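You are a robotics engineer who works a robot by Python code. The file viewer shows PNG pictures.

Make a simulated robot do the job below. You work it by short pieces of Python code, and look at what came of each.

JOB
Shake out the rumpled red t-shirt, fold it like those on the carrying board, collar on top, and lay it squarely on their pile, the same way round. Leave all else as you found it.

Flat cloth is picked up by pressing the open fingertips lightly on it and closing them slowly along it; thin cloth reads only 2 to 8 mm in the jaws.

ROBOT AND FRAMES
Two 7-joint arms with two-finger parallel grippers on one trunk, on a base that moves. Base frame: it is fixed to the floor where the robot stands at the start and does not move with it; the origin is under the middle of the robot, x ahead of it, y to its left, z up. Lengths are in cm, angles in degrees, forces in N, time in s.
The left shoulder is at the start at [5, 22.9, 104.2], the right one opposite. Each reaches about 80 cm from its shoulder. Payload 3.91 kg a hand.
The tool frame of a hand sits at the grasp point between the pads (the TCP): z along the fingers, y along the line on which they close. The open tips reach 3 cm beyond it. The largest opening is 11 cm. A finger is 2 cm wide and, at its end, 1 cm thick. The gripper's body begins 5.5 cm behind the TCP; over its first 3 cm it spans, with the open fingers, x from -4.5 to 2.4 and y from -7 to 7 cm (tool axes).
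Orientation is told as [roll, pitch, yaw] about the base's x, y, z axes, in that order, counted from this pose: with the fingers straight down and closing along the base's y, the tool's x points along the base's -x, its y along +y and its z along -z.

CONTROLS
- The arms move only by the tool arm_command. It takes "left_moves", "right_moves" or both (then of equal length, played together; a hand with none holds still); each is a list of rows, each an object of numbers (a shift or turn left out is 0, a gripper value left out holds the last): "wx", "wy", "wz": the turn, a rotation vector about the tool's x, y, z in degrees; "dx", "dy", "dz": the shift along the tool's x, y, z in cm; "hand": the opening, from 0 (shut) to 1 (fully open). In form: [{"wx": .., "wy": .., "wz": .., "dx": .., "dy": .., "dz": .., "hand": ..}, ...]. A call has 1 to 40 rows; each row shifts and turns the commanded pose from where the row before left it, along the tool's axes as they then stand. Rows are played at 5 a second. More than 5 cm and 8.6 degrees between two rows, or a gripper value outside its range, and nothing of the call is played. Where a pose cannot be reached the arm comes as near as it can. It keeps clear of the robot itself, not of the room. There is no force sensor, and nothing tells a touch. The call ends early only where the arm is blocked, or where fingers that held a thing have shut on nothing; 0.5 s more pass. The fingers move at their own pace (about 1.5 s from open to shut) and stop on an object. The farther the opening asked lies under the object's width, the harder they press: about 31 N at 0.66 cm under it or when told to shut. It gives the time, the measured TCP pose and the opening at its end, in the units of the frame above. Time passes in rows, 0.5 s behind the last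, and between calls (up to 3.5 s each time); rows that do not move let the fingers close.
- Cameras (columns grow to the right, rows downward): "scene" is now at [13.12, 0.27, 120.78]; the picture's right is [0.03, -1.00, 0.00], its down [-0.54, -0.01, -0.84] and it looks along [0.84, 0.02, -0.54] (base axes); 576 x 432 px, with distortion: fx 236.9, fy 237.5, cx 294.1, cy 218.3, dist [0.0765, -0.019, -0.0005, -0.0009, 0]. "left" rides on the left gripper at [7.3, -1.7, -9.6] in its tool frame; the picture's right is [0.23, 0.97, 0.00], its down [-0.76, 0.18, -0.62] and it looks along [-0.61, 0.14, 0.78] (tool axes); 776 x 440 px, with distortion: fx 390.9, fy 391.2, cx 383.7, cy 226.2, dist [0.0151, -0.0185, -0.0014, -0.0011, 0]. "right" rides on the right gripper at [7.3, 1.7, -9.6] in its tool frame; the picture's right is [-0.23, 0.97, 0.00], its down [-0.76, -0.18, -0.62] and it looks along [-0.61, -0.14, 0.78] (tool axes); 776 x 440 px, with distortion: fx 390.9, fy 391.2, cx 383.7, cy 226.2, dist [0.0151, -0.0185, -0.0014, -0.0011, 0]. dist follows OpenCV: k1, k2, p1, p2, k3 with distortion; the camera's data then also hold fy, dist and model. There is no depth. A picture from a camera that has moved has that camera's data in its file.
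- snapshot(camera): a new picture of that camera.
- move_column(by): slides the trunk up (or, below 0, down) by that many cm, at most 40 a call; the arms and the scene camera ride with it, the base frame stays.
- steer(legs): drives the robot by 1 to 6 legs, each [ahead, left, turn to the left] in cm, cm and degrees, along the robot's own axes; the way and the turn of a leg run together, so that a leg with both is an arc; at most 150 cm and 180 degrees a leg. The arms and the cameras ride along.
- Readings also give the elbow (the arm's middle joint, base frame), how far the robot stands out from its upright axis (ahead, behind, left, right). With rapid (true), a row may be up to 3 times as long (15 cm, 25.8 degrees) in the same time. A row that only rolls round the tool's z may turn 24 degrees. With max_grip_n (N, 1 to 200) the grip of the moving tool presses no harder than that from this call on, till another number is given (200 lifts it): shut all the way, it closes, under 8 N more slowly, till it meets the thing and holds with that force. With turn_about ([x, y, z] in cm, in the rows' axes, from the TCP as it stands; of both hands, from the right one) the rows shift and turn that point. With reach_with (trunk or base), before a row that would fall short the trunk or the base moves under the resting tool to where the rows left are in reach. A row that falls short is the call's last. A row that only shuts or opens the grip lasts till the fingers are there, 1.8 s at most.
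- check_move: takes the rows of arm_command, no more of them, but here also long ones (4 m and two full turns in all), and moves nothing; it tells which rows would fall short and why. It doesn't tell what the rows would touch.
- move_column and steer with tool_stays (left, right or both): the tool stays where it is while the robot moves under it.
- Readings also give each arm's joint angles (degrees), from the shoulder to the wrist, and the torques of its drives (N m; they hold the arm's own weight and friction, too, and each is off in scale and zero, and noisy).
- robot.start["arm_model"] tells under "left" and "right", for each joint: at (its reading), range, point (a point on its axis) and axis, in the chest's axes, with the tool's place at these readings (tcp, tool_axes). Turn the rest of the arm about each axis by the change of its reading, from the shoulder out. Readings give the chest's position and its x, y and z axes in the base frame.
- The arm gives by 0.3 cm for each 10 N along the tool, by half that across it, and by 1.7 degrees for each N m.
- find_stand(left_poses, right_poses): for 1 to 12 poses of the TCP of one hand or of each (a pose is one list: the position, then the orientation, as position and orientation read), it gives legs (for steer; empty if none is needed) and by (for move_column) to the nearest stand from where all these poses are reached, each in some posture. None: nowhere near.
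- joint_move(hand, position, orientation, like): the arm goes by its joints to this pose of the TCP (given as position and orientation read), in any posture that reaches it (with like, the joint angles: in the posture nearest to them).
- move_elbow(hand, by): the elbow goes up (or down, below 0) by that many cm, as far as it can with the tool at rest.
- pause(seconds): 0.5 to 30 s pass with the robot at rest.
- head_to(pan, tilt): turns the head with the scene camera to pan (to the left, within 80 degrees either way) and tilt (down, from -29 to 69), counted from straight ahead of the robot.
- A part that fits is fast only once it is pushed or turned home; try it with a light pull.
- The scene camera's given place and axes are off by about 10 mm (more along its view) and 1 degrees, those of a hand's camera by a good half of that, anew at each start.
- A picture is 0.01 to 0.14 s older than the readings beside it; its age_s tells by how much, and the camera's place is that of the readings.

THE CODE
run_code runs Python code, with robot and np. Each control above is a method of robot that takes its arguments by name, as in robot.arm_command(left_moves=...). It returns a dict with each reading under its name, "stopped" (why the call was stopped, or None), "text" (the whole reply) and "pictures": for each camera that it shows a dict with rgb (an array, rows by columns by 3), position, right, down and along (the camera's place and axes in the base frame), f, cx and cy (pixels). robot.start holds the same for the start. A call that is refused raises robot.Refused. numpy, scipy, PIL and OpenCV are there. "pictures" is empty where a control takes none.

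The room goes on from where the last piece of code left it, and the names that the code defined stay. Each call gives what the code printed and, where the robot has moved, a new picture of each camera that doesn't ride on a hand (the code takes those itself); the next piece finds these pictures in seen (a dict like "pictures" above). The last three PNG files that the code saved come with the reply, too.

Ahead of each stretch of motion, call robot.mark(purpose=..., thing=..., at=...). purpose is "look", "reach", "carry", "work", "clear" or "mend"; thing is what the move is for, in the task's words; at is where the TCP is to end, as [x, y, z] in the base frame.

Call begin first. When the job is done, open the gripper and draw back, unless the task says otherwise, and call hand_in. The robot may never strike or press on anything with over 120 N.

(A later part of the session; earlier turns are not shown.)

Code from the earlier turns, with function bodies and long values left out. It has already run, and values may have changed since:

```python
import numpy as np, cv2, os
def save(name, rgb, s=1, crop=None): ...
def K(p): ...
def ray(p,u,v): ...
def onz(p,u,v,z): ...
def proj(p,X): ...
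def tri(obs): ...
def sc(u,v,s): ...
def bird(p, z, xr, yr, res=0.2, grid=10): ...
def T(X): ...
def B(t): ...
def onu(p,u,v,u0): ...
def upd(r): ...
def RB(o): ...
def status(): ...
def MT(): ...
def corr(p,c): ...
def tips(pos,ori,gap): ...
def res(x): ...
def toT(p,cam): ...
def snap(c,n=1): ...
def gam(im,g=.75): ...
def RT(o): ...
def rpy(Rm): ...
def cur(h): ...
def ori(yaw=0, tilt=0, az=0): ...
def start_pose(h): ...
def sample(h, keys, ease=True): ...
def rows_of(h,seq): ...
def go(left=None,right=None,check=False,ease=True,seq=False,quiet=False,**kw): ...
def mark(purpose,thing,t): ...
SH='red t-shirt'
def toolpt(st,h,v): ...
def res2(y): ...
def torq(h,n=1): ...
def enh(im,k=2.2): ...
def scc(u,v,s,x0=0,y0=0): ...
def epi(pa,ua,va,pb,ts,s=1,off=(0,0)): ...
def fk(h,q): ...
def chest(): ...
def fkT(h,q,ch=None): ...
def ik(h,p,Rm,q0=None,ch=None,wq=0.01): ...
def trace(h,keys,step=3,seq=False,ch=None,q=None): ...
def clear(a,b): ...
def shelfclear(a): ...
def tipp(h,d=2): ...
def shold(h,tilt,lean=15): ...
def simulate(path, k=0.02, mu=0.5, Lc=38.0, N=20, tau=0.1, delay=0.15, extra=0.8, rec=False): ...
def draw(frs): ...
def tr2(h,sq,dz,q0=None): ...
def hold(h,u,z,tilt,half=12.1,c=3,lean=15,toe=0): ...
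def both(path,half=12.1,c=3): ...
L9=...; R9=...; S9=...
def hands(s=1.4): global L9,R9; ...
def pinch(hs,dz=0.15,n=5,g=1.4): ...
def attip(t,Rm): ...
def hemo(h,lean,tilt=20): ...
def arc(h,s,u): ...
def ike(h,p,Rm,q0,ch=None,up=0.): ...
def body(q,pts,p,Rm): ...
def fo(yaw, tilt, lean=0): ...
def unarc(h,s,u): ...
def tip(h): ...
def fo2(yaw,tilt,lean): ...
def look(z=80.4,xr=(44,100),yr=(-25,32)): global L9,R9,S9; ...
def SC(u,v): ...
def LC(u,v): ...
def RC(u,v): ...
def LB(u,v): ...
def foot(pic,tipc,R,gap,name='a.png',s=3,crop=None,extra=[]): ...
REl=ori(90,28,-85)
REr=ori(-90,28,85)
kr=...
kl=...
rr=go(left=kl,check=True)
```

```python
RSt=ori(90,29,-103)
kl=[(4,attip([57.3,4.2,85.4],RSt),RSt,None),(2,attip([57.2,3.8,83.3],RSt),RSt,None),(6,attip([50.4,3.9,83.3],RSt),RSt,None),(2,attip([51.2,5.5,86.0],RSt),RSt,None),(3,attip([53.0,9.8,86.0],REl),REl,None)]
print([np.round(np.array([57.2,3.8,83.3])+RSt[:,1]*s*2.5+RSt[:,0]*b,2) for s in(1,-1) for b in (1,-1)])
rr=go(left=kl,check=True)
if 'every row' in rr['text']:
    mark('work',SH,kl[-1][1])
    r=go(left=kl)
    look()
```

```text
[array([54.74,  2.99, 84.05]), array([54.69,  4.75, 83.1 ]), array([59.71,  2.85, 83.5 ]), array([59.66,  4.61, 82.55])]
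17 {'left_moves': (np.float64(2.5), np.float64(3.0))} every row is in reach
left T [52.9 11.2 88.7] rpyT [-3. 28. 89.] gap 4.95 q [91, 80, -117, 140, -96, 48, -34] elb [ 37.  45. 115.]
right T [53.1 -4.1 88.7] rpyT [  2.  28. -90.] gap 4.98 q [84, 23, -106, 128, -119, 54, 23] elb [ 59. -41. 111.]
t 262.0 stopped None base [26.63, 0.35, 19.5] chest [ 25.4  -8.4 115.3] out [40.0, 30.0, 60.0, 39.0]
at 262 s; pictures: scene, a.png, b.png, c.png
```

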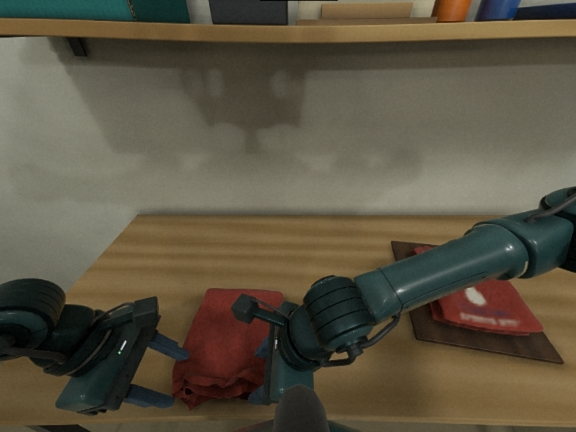

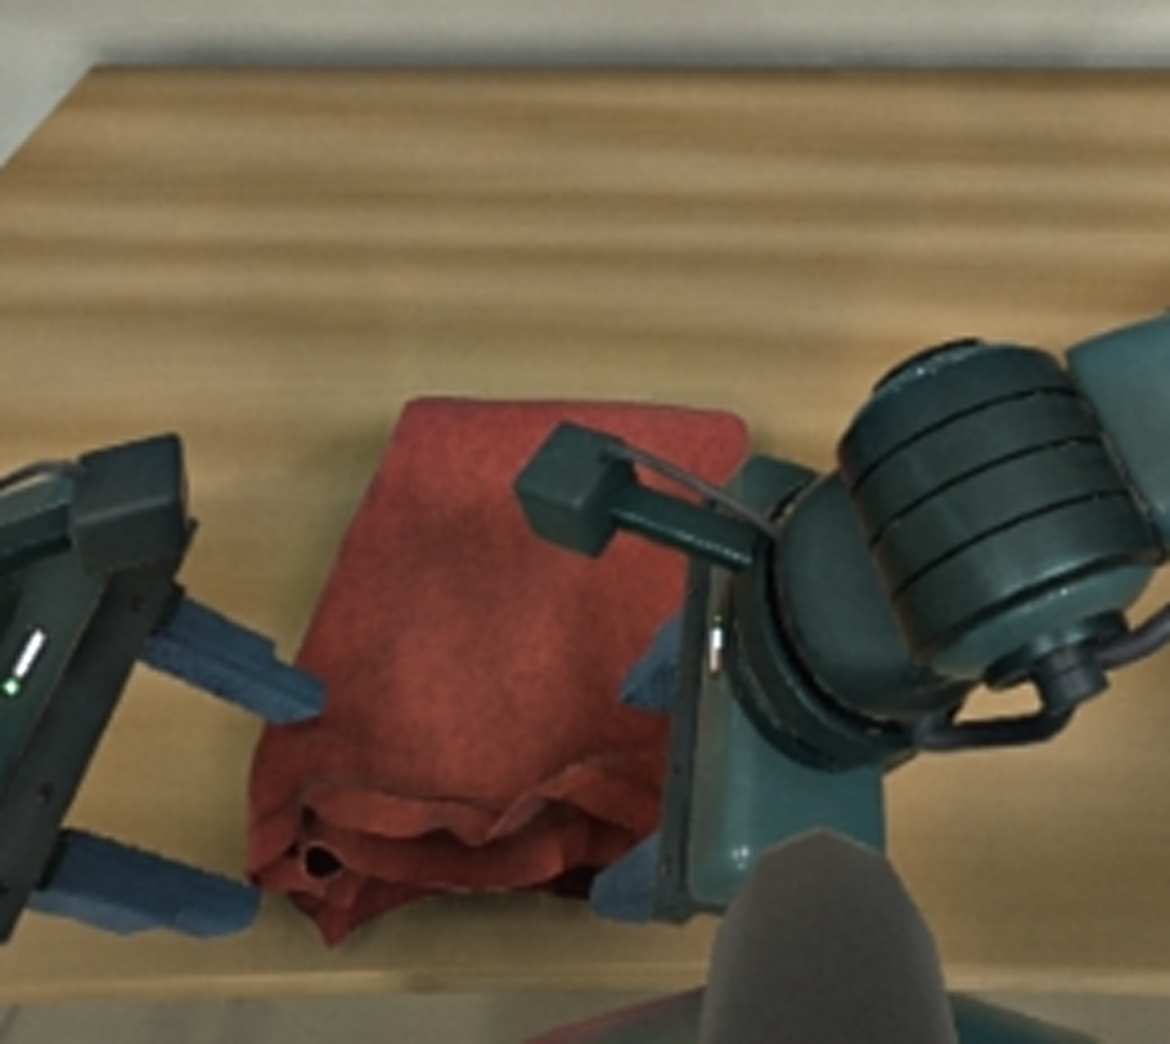

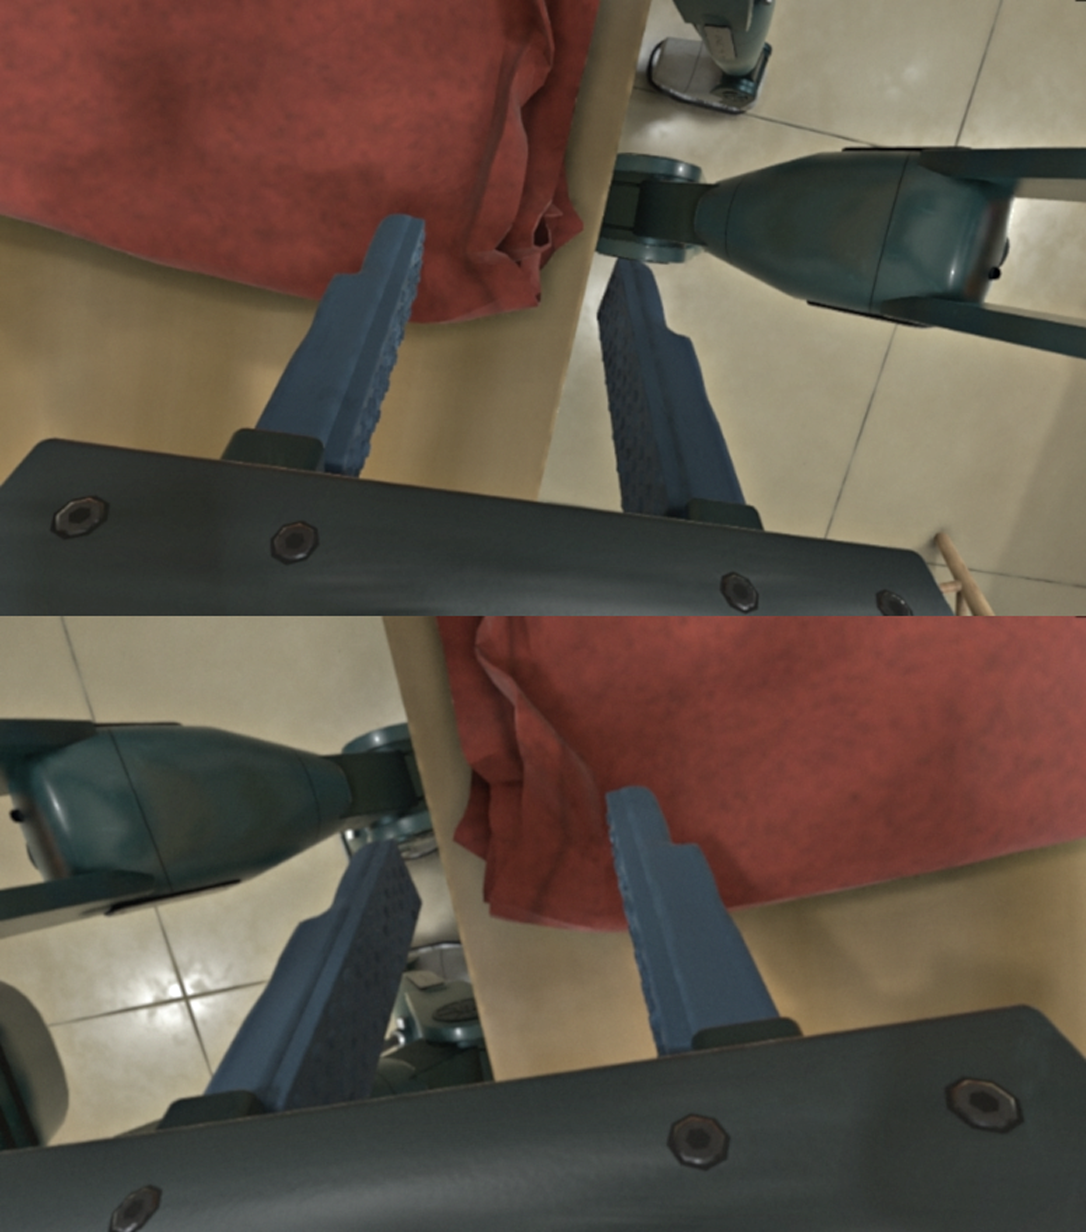

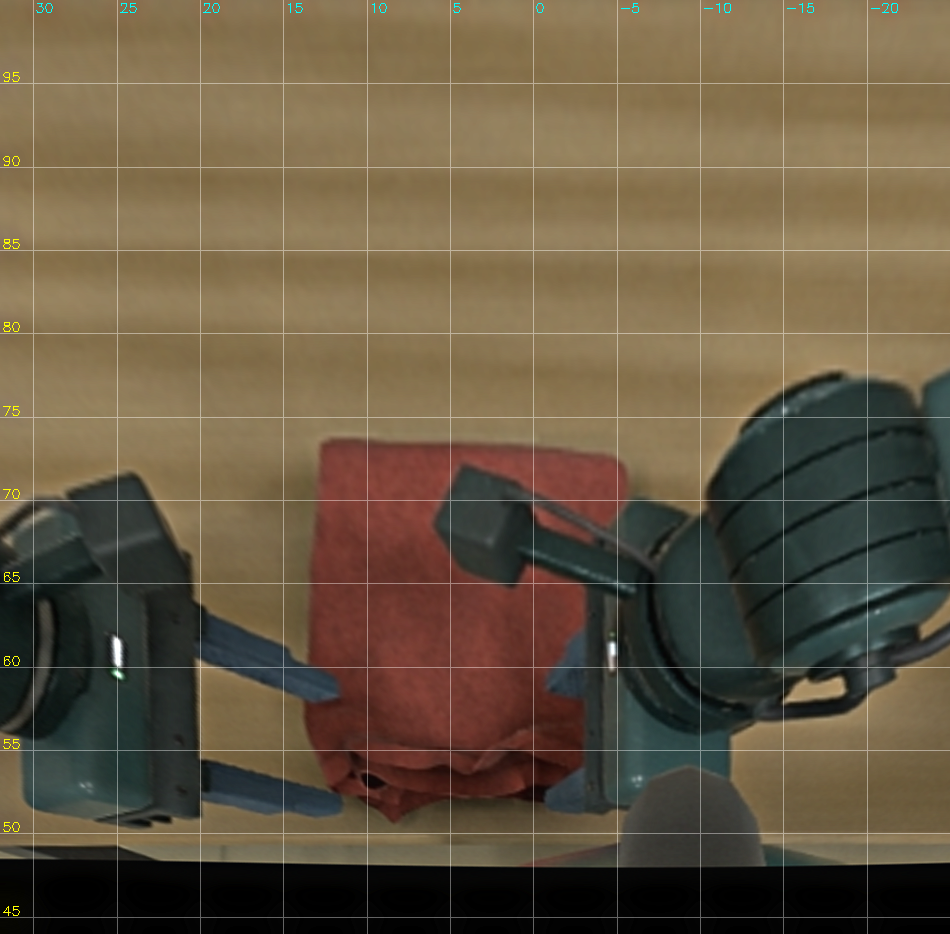

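```python
from scipy.spatial.transform import Rotation as Ro
def rw(a): return Ro.from_euler('y',-a,degrees=True).as_matrix()   # a>0: fingers point further +u
RPl=rw(7)@ori(90,20,-90); RPr=rw(7)@ori(-90,20,90)
print(np.round(RPl,2),np.round(RPr,2),sep='\n')
pl=np.array([53.05,9.7,80.25]); pr=np.array([53.15,-2.45,80.25])
for p,R in((pl,RPl),(pr,RPr)):
    print([np.round(p+R[:,1]*s*2.55+R[:,0]*b,2) for s in(1,-1) for b in (1,-1)])
foot(L9,pl,RPl,5.1,'a.png',3,crop=(200,40,520,300)); foot(R9,pr,RPr,5.1,'b.png',3,crop=(240,40,560,300))
kl=[(5,attip(pl,RPl),RPl,5.1),(6,attip(pl+[1.05,0,-0.15],RPl),RPl,1.8),(1,None,None,0)]
kr=[(5,attip(pr,RPr),RPr,5.1),(6,attip(pr+[1.05,0,-0.15],RPr),RPr,1.8),(1,None,None,0)]
a=trace('left',kl,50); b=trace('right',kr,50); print(clear(a,b))
go(left=kl,right=kr,check=True,ease=False)
```

```text
[[-0.04 -0.99  0.11]
 [-0.94  0.   -0.34]
 [ 0.34 -0.12 -0.93]]
[[-0.04  0.99  0.11]
 [ 0.94  0.    0.34]
 [ 0.34  0.12 -0.93]]
[array([50.48,  8.76, 80.28]), array([50.56, 10.64, 79.6 ]), array([55.54,  8.76, 80.9 ]), array([55.62, 10.64, 80.22])]
[array([55.64, -1.51, 80.9 ]), array([55.72, -3.39, 80.22]), array([50.58, -1.51, 80.28]), array([50.66, -3.39, 79.6 ])]
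left 11 [82, 71, -120, 138, -122, 47, -17] e0.0 elb [ 42.  43. 113.] wr [ 52.  17. 101.]
right 11 [80, 15, -112, 121, -127, 59, 26] e0.0 elb [ 60. -38. 109.] wr [ 52. -10. 101.]
[5, 4, 3, 2, 1, 1, 1, 1, 1, 1, 1, 1]
12 {'left_moves': (np.float64(1.1), np.float64(1.8)), 'right_moves': (np.float64(1.1), np.float64(1.8))} every row is in reach
at 262 s; pictures: scene, a.png, b.png
```

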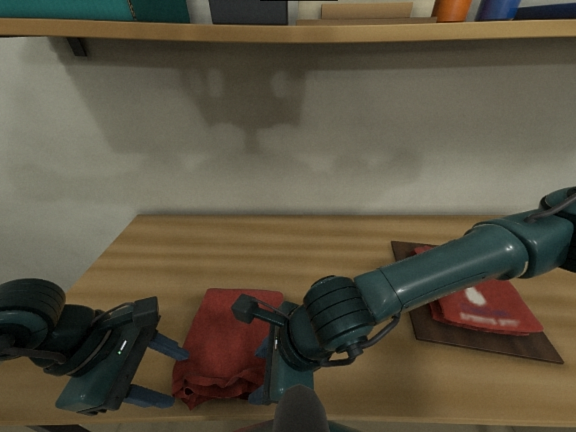

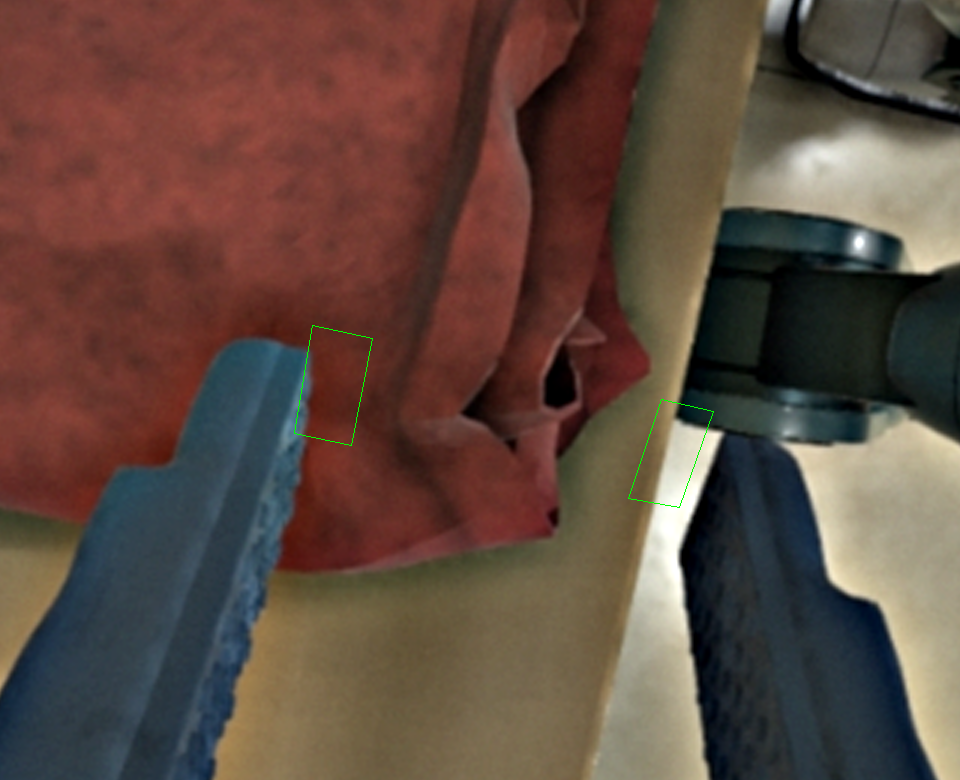

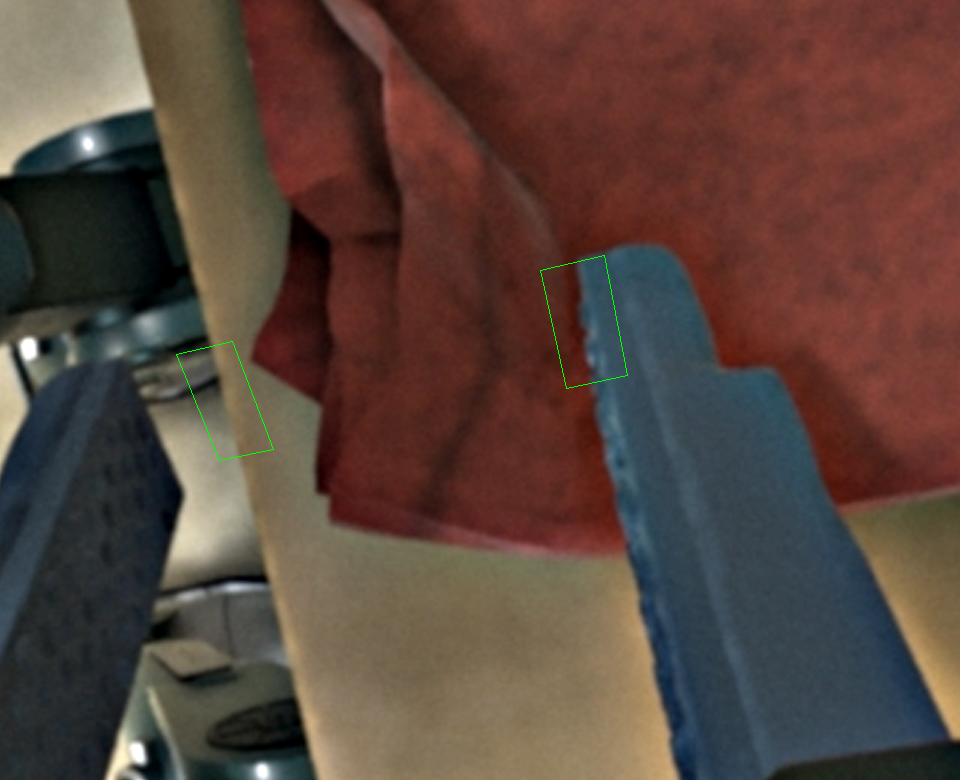

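```python
pl=np.array([53.2,9.6,80.25]); pr=np.array([53.25,-2.4,80.25])
kl=[(5,attip(pl,RPl),RPl,5.1),(6,attip(pl+[1.0,0,-0.15],RPl),RPl,1.9),(1,None,None,0)]
kr=[(5,attip(pr,RPr),RPr,5.1),(6,attip(pr+[1.0,0,-0.15],RPr),RPr,1.9),(1,None,None,0)]
mark('reach',SH,kl[1][1])
r=go(left=kl,right=kr,ease=False)
print(tip('left'),tip('right'))
if not r['stopped']:
    RLl=rw(4)@ori(90,22,-90); RLr=rw(4)@ori(-90,22,90)
    kl=[(5,attip([56.5,9.6,87.5],RLl),RLl,None)]
    kr=[(5,attip([56.5,-2.4,87.5],RLr),RLr,None)]
    mark('carry',SH,attip([81,-42,87],RLl))
    r=go(left=kl,right=kr)
look()
```

```text
left T [53.9 10.6 83.4] rpyT [-8. 20. 87.] gap 0.54 q [84, 70, -121, 138, -122, 47, -16] elb [ 42.  43. 113.]
right T [54.  -3.3 83.5] rpyT [  8.  20. -87.] gap 0.78 q [80, 15, -111, 121, -127, 60, 25] elb [ 60. -38. 109.]
t 265.2 stopped None base [26.63, 0.35, 19.5] chest [ 25.3  -8.4 115.4] out [41.0, 30.0, 58.0, 36.0]
[54.25342642  9.57815947 80.62939691] [54.34062411 -2.2991523  80.72658808]
left T [56.4 10.7 89.7] rpyT [-3. 22. 89.] gap 0.51 q [95, 72, -115, 136, -96, 54, -28] elb [ 42.  43. 115.]
right T [56.3 -3.5 89.7] rpyT [  4.  22. -89.] gap 0.63 q [88, 19, -104, 122, -110, 58, 17] elb [ 60. -39. 114.]
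t 267.1 stopped None base [26.63, 0.35, 19.5] chest [ 25.5  -8.4 115.3] out [41.0, 30.0, 58.0, 37.0]
at 268 s; pictures: scene, a.png, b.png, c.png
```

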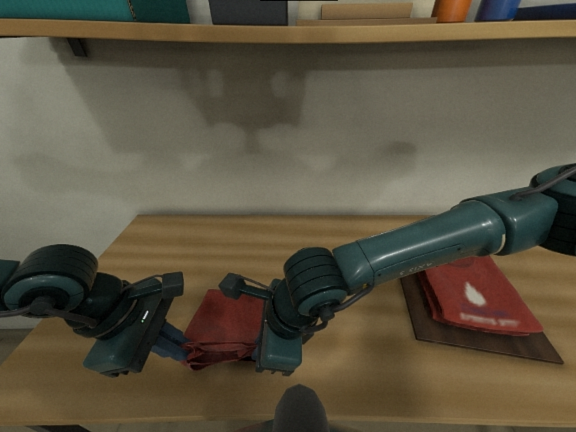

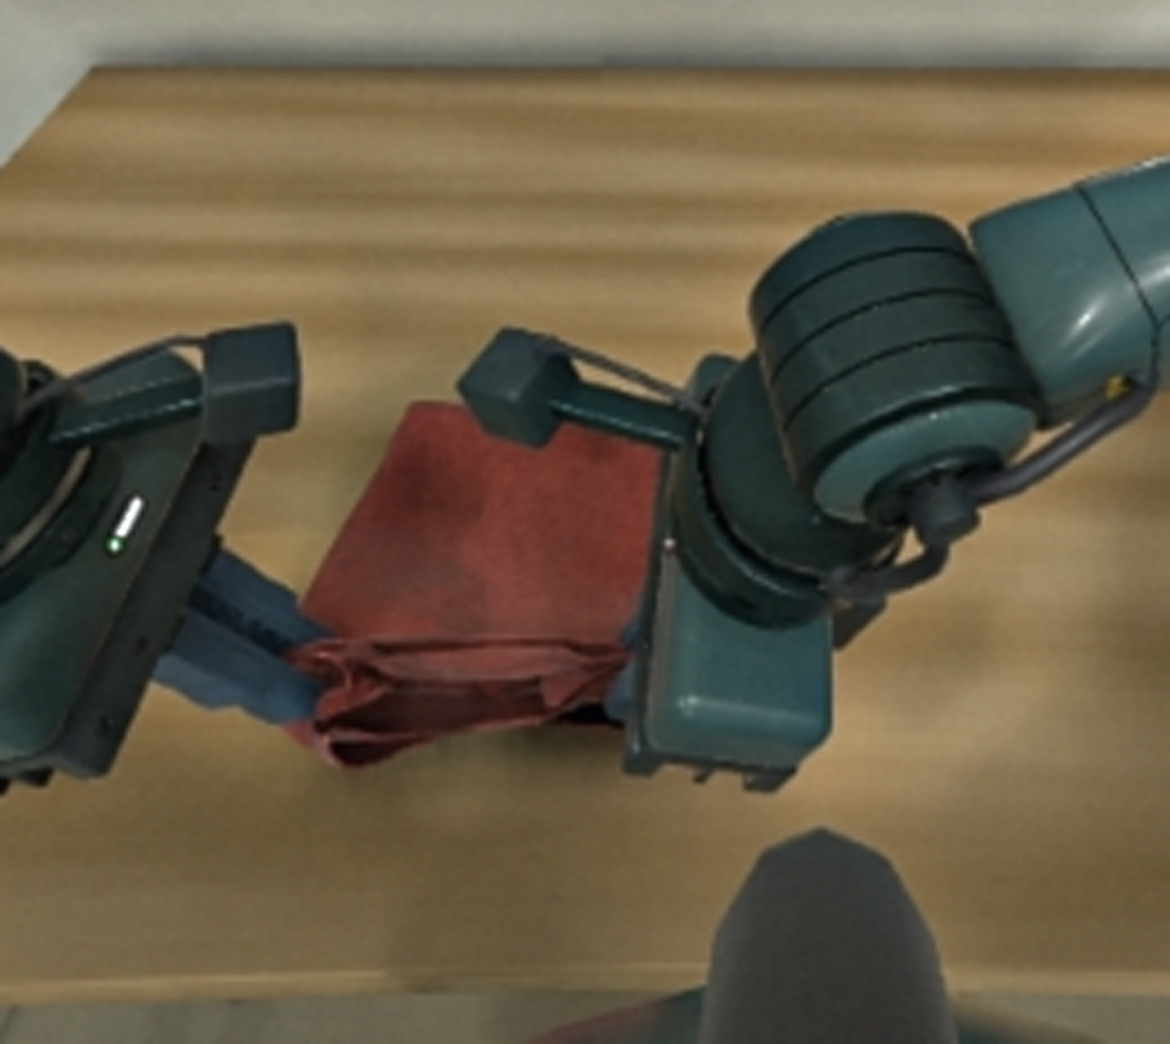

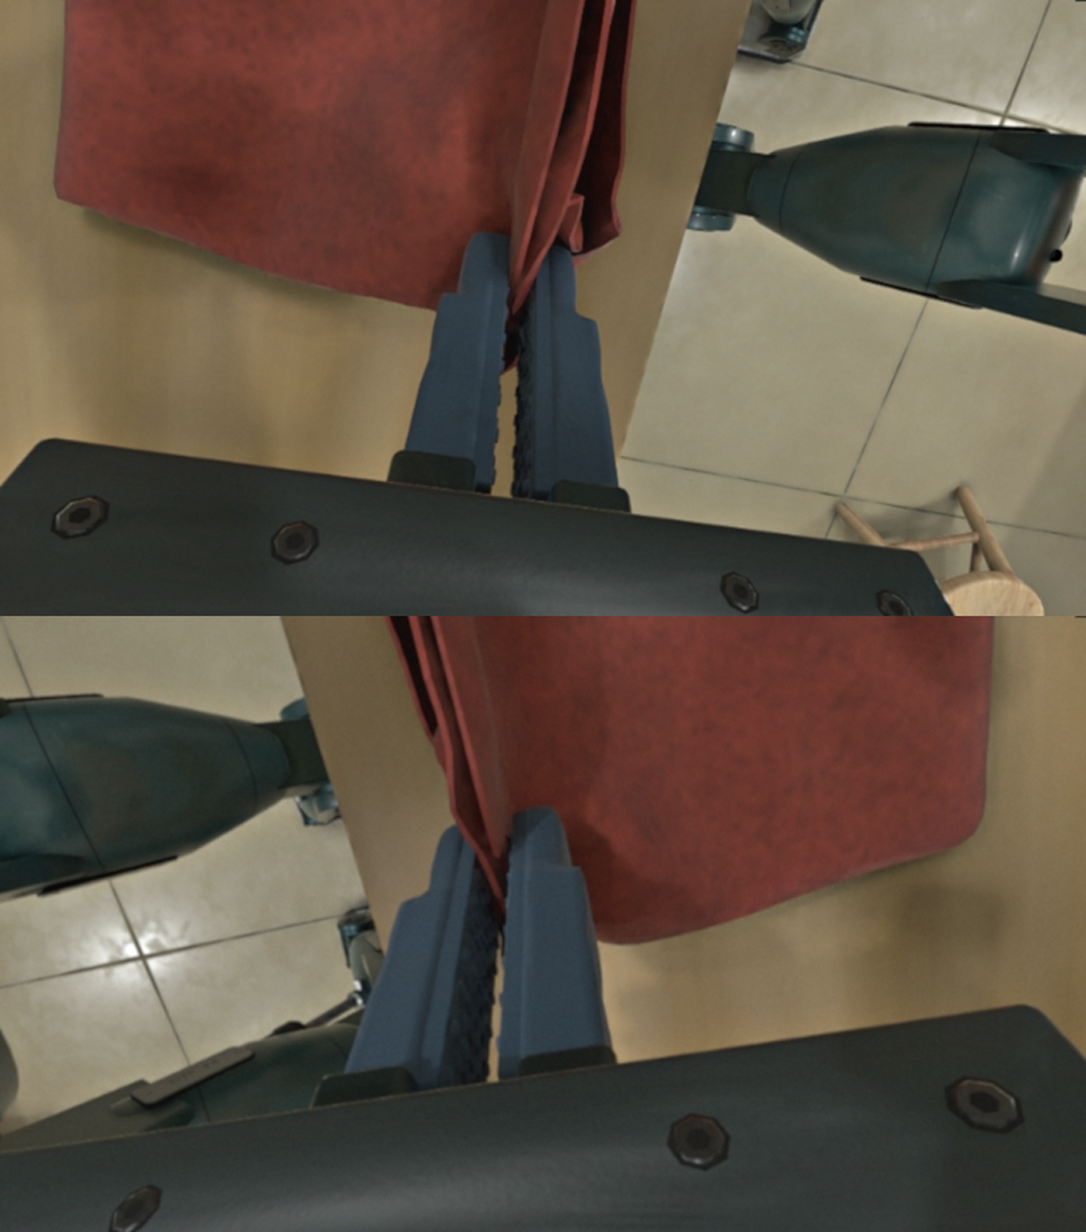

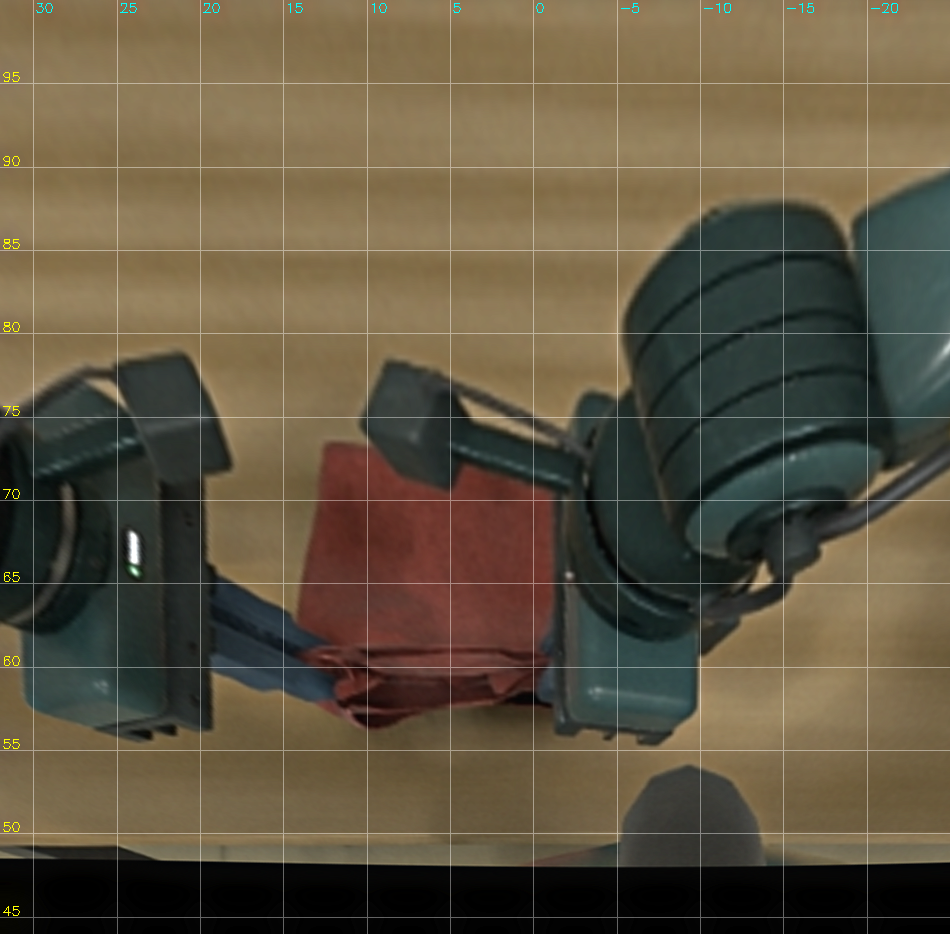

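```python
S8=snap('scene',10)
save('a.png',enh(gam(S8['rgb'],1.4) if False else S8['rgb']),10,(165,315,280,390))
save('b.png',enh(L9['rgb']),4,(270,0,510,290)); save('c.png',enh(R9['rgb']),4,(240,0,480,290))
print('collar tip',tri([SC(350,766),LB(620,232)]))
```

```text
collar tip (array([54.07,  7.86, 86.2 ]), [0.27, 0.27])
at 268 s; pictures: a.png, b.png, c.png
```

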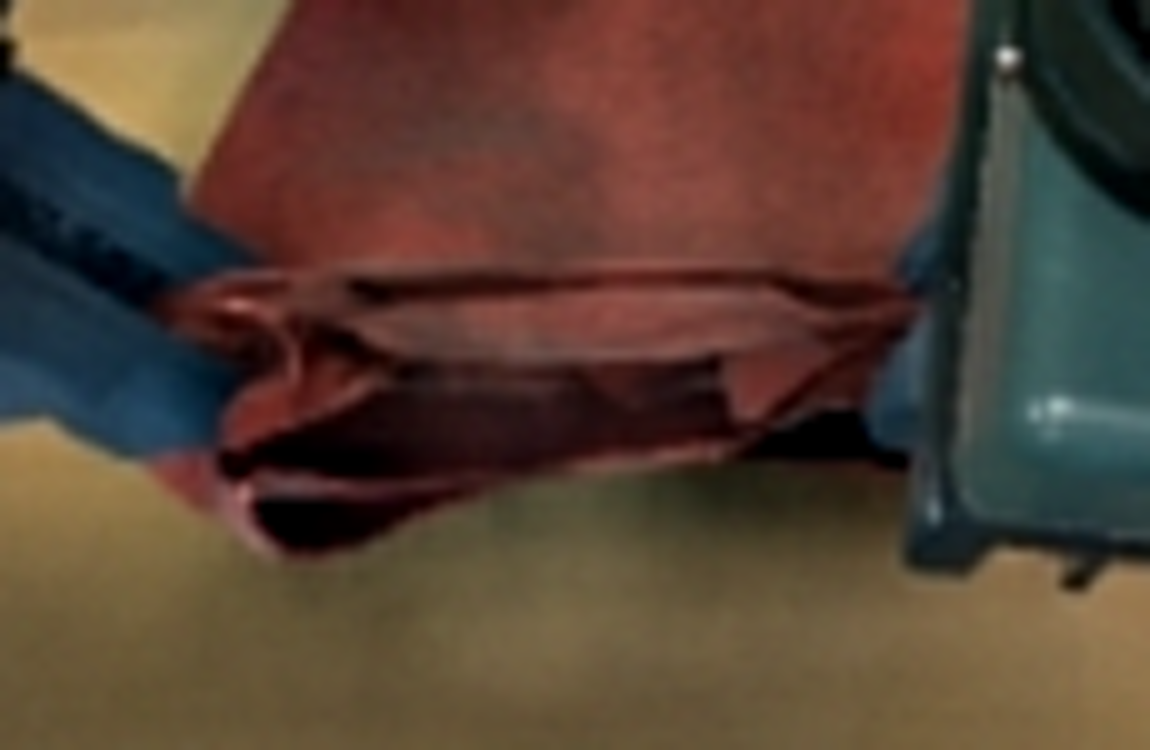

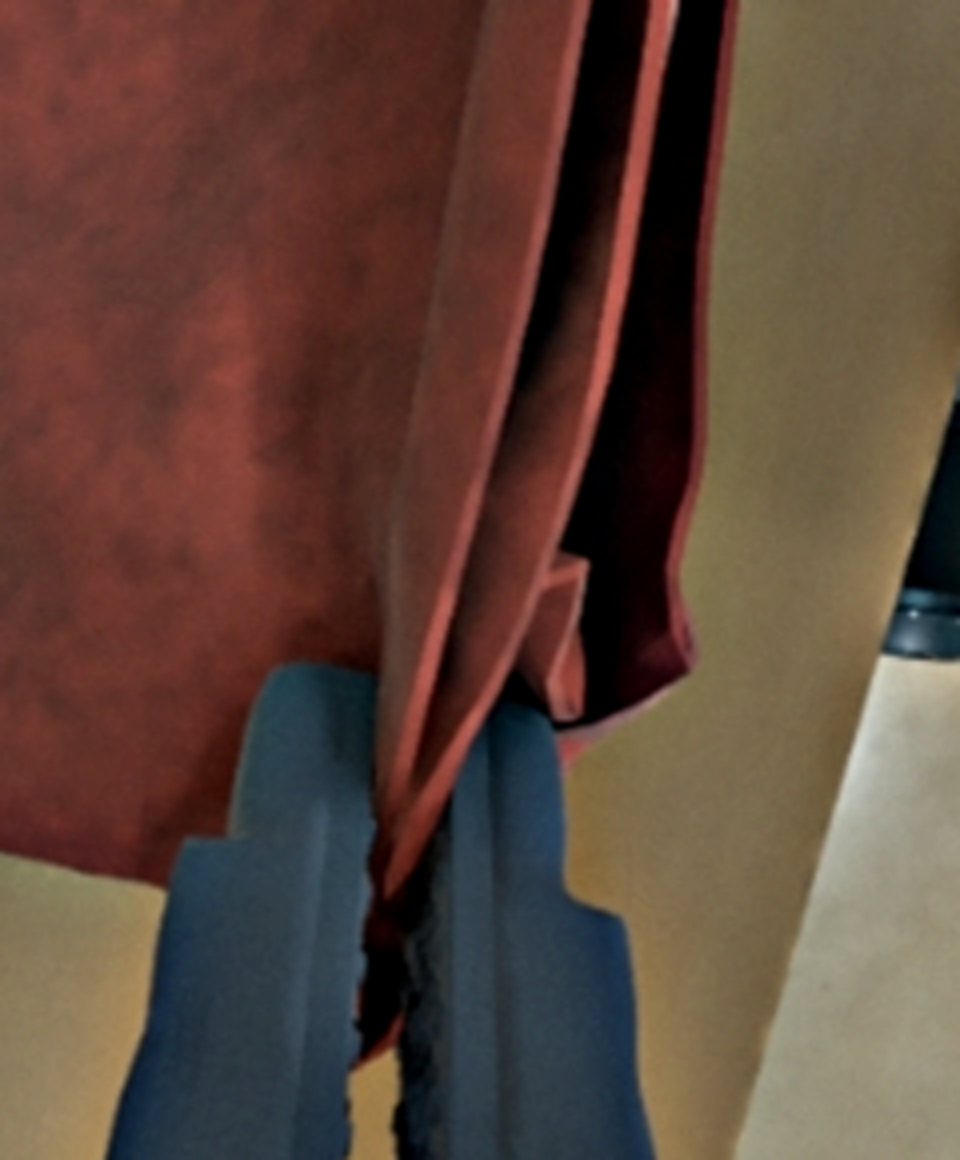

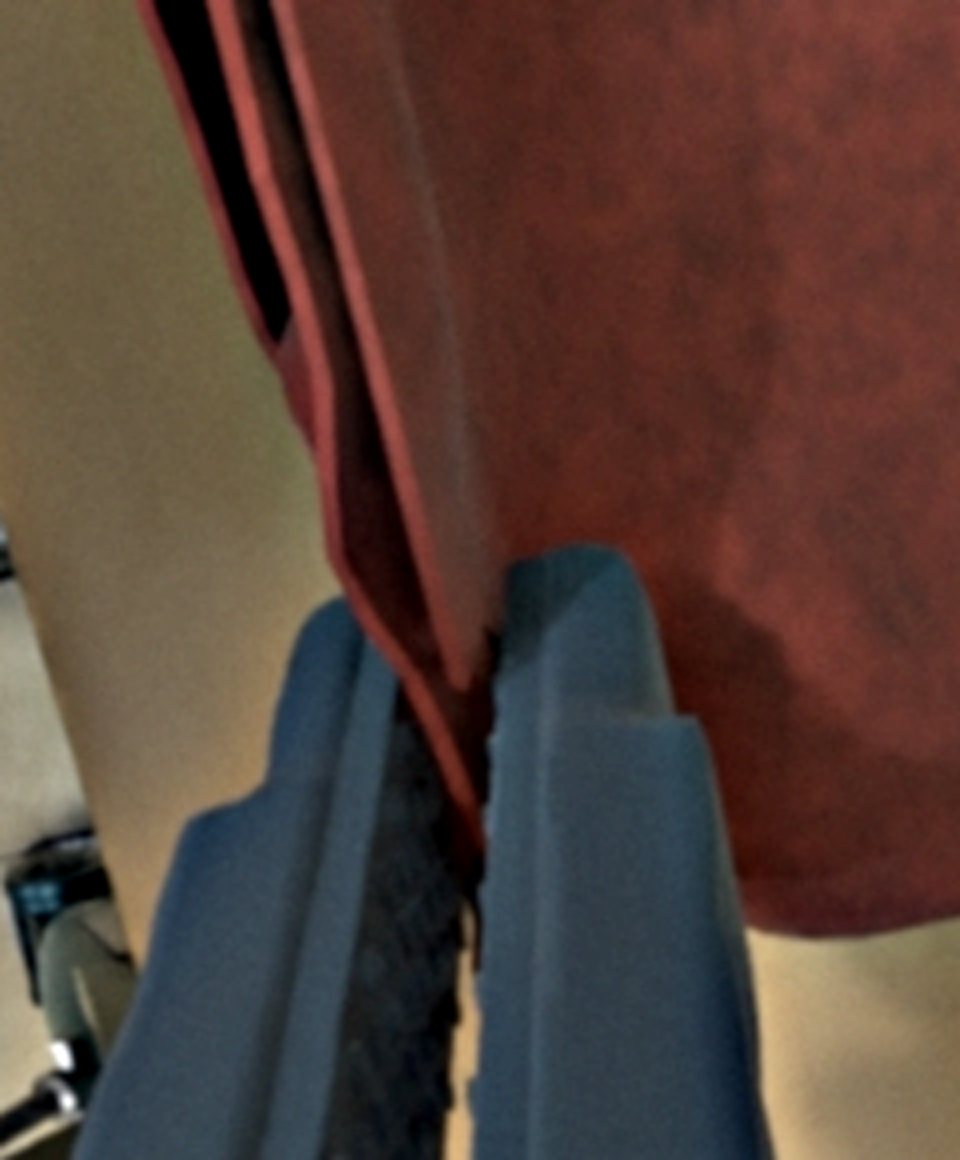

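```python
RUl=rw(10)@ori(90,24,-90); RUr=rw(10)@ori(-90,24,90)
kl=[(6,attip([62,9.6,97],RLl),RLl,None),(6,attip([64,9.6,105.5],RUl),RUl,None)]
kr=[(6,attip([62,-2.4,97],RLr),RLr,None),(6,attip([64,-2.4,105.5],RUr),RUr,None)]
a=trace('left',kl,3); b=trace('right',kr,3); print(clear(a,b),shelfclear(a),shelfclear(b))
go(left=kl,right=kr,check=True)
print([ (j['range']) for j in robot.start['arm_model']['left']['joints']] if 'joints' in robot.start['arm_model']['left'] else robot.start['arm_model']['left'])
save('a.png',enh(S8['rgb']),6,(380,225,576,375))
```

```text
left 2 [100, 71, -110, 134, -87, 59, -31] e0.0 elb [ 42.  43. 117.] wr [ 58.  18. 111.]
left 5 [107, 68, -104, 128, -76, 66, -34] e0.0 elb [ 43.  43. 119.] wr [ 61.  18. 117.]
left 8 [112, 68, -100, 126, -70, 71, -35] e0.0 elb [ 43.  42. 120.] wr [ 61.  18. 122.]
left 11 [115, 68, -97, 125, -68, 72, -35] e0.0 elb [ 43.  43. 121.] wr [ 60.  19. 125.]
right 2 [92, 20, -100, 119, -101, 60, 11] e0.0 elb [ 60. -40. 116.] wr [ 57. -11. 111.]
right 5 [97, 21, -93, 114, -89, 65, 3] e0.0 elb [ 60. -41. 119.] wr [ 61. -11. 117.]
right 8 [102, 22, -89, 112, -85, 68, 1] e0.0 elb [ 59. -41. 122.] wr [ 61. -11. 122.]
right 11 [105, 22, -86, 112, -84, 69, 0] e0.0 elb [ 59. -41. 123.] wr [ 61. -11. 125.]
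[2, 2, 2, 2, 2, 2, 2, 2, 2, 2, 3, 3] [26, 24, 22, 20, 18, 17, 16, 15, 14, 14, 14, 14] [17, 17, 16, 16, 15, 15, 15, 15, 14, 14, 14, 14]
12 {'left_moves': (np.float64(2.5), np.float64(1.1)), 'right_moves': (np.float64(2.5), np.float64(1.1))} every row is in reach
{'at': [132.34, 52.6, -117.09, 86.67, -66.14, 99.4, -150.32], 'range': [[-66.0, 170.0], [-23.0, 147.0], [-147.0, 147.0], [2.0, 144.0], [-164.0, 164.0], [-115.0, 115.0], [-172.0, 172.0]], 'point': [[5.0, 16.46, 0.0], [5.0, 22.9, 0.0], [9.18, 30.29, 3.8], [20.58, 46.45, 12.96], [29.58, 43.35, 15.33], [47.0, 33.28, 18.66], [47.01, 33.29, 13.16]], 'axis': [[0.0, -1.0, 0.0], [-0.6735, 0.0, 0.7392], [-0.449, -0.7944, -0.4091], [0.3321, 0.2766, -0.9018], [-0.8542, 0.4937, -0.1632], [0.5002, 0.8659, 0.0013], [-0.0006, -0.0011, 1.0]], 'slides': [False, False, False, False, False, False, False], 'tcp': [47.01, 33.3, -0.34], 'tool_axes': [[-1.0, 0.0057, -0.0006], [0.0057, 1.0, 0.0011], [0.0006, 0.0011, -1.0]]}
at 268 s; pictures: scene, a.png
```

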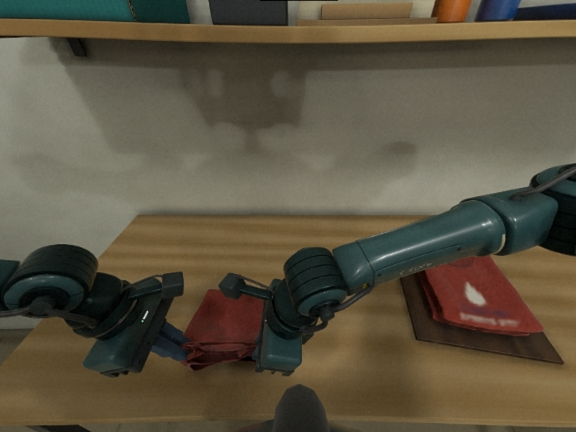

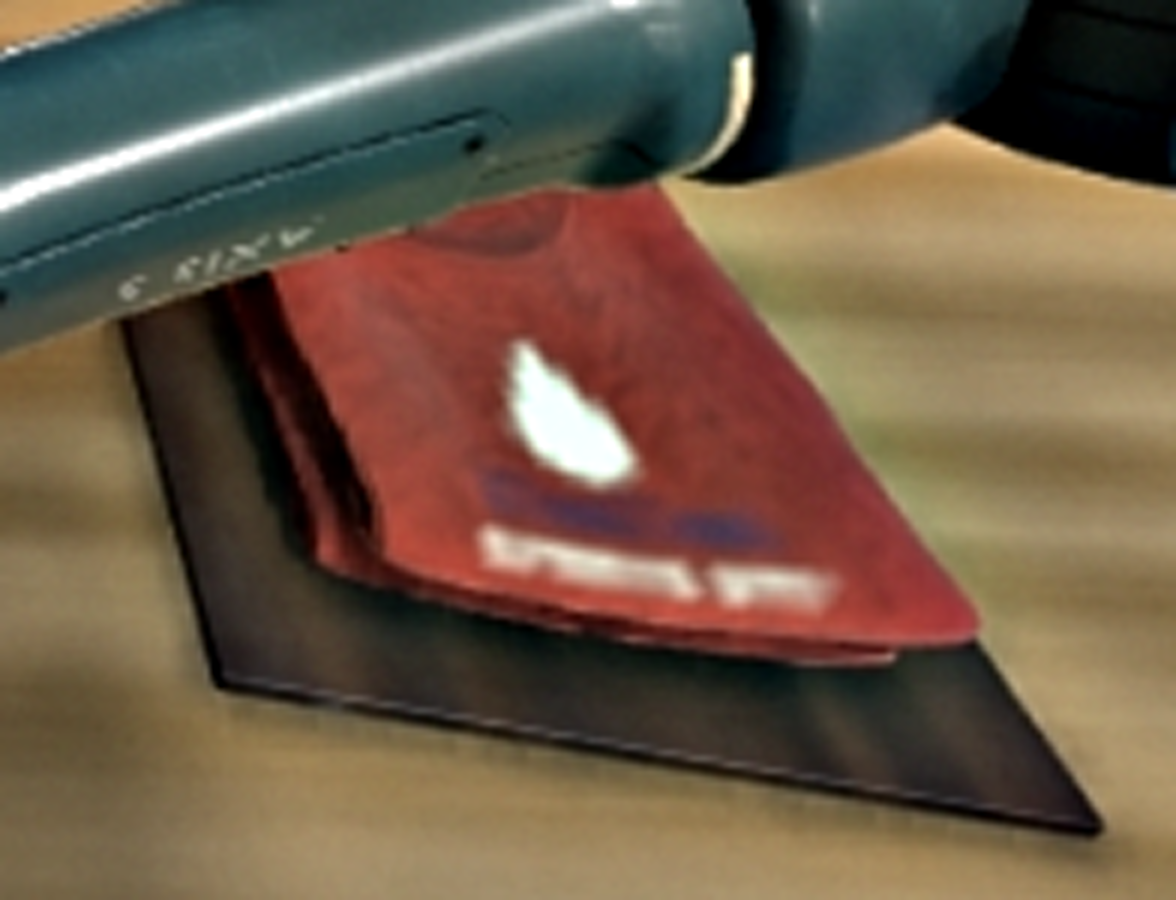

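```python
mark('carry',SH,attip([81,-42,87],RLl))
r=go(left=kl,right=kr)
S10=snap('scene',8); L10=snap('left',2); R10=snap('right',2)
save('a.png',enh(S10['rgb']),4,(100,180,380,432))
save('b.png',np.vstack([enh(L10['rgb']),enh(R10['rgb'])]),1.4)
save('c.png',enh(S10['rgb']),6,(380,225,576,375))
```

```text
left T [ 63.6  10.8 108.2] rpyT [-11.  23.  86.] gap 0.51 q [116, 68, -99, 125, -68, 72, -35] elb [ 43.  42. 121.]
right T [ 63.6  -3.7 108.1] rpyT [ 10.  24. -86.] gap 0.63 q [105, 22, -87, 112, -83, 69, -1] elb [ 59. -41. 123.]
t 270.3 stopped None base [26.63, 0.35, 19.5] chest [ 25.4  -8.4 115.2] out [43.0, 30.0, 57.0, 38.0]
at 273 s; pictures: scene, a.png, b.png, c.png
```

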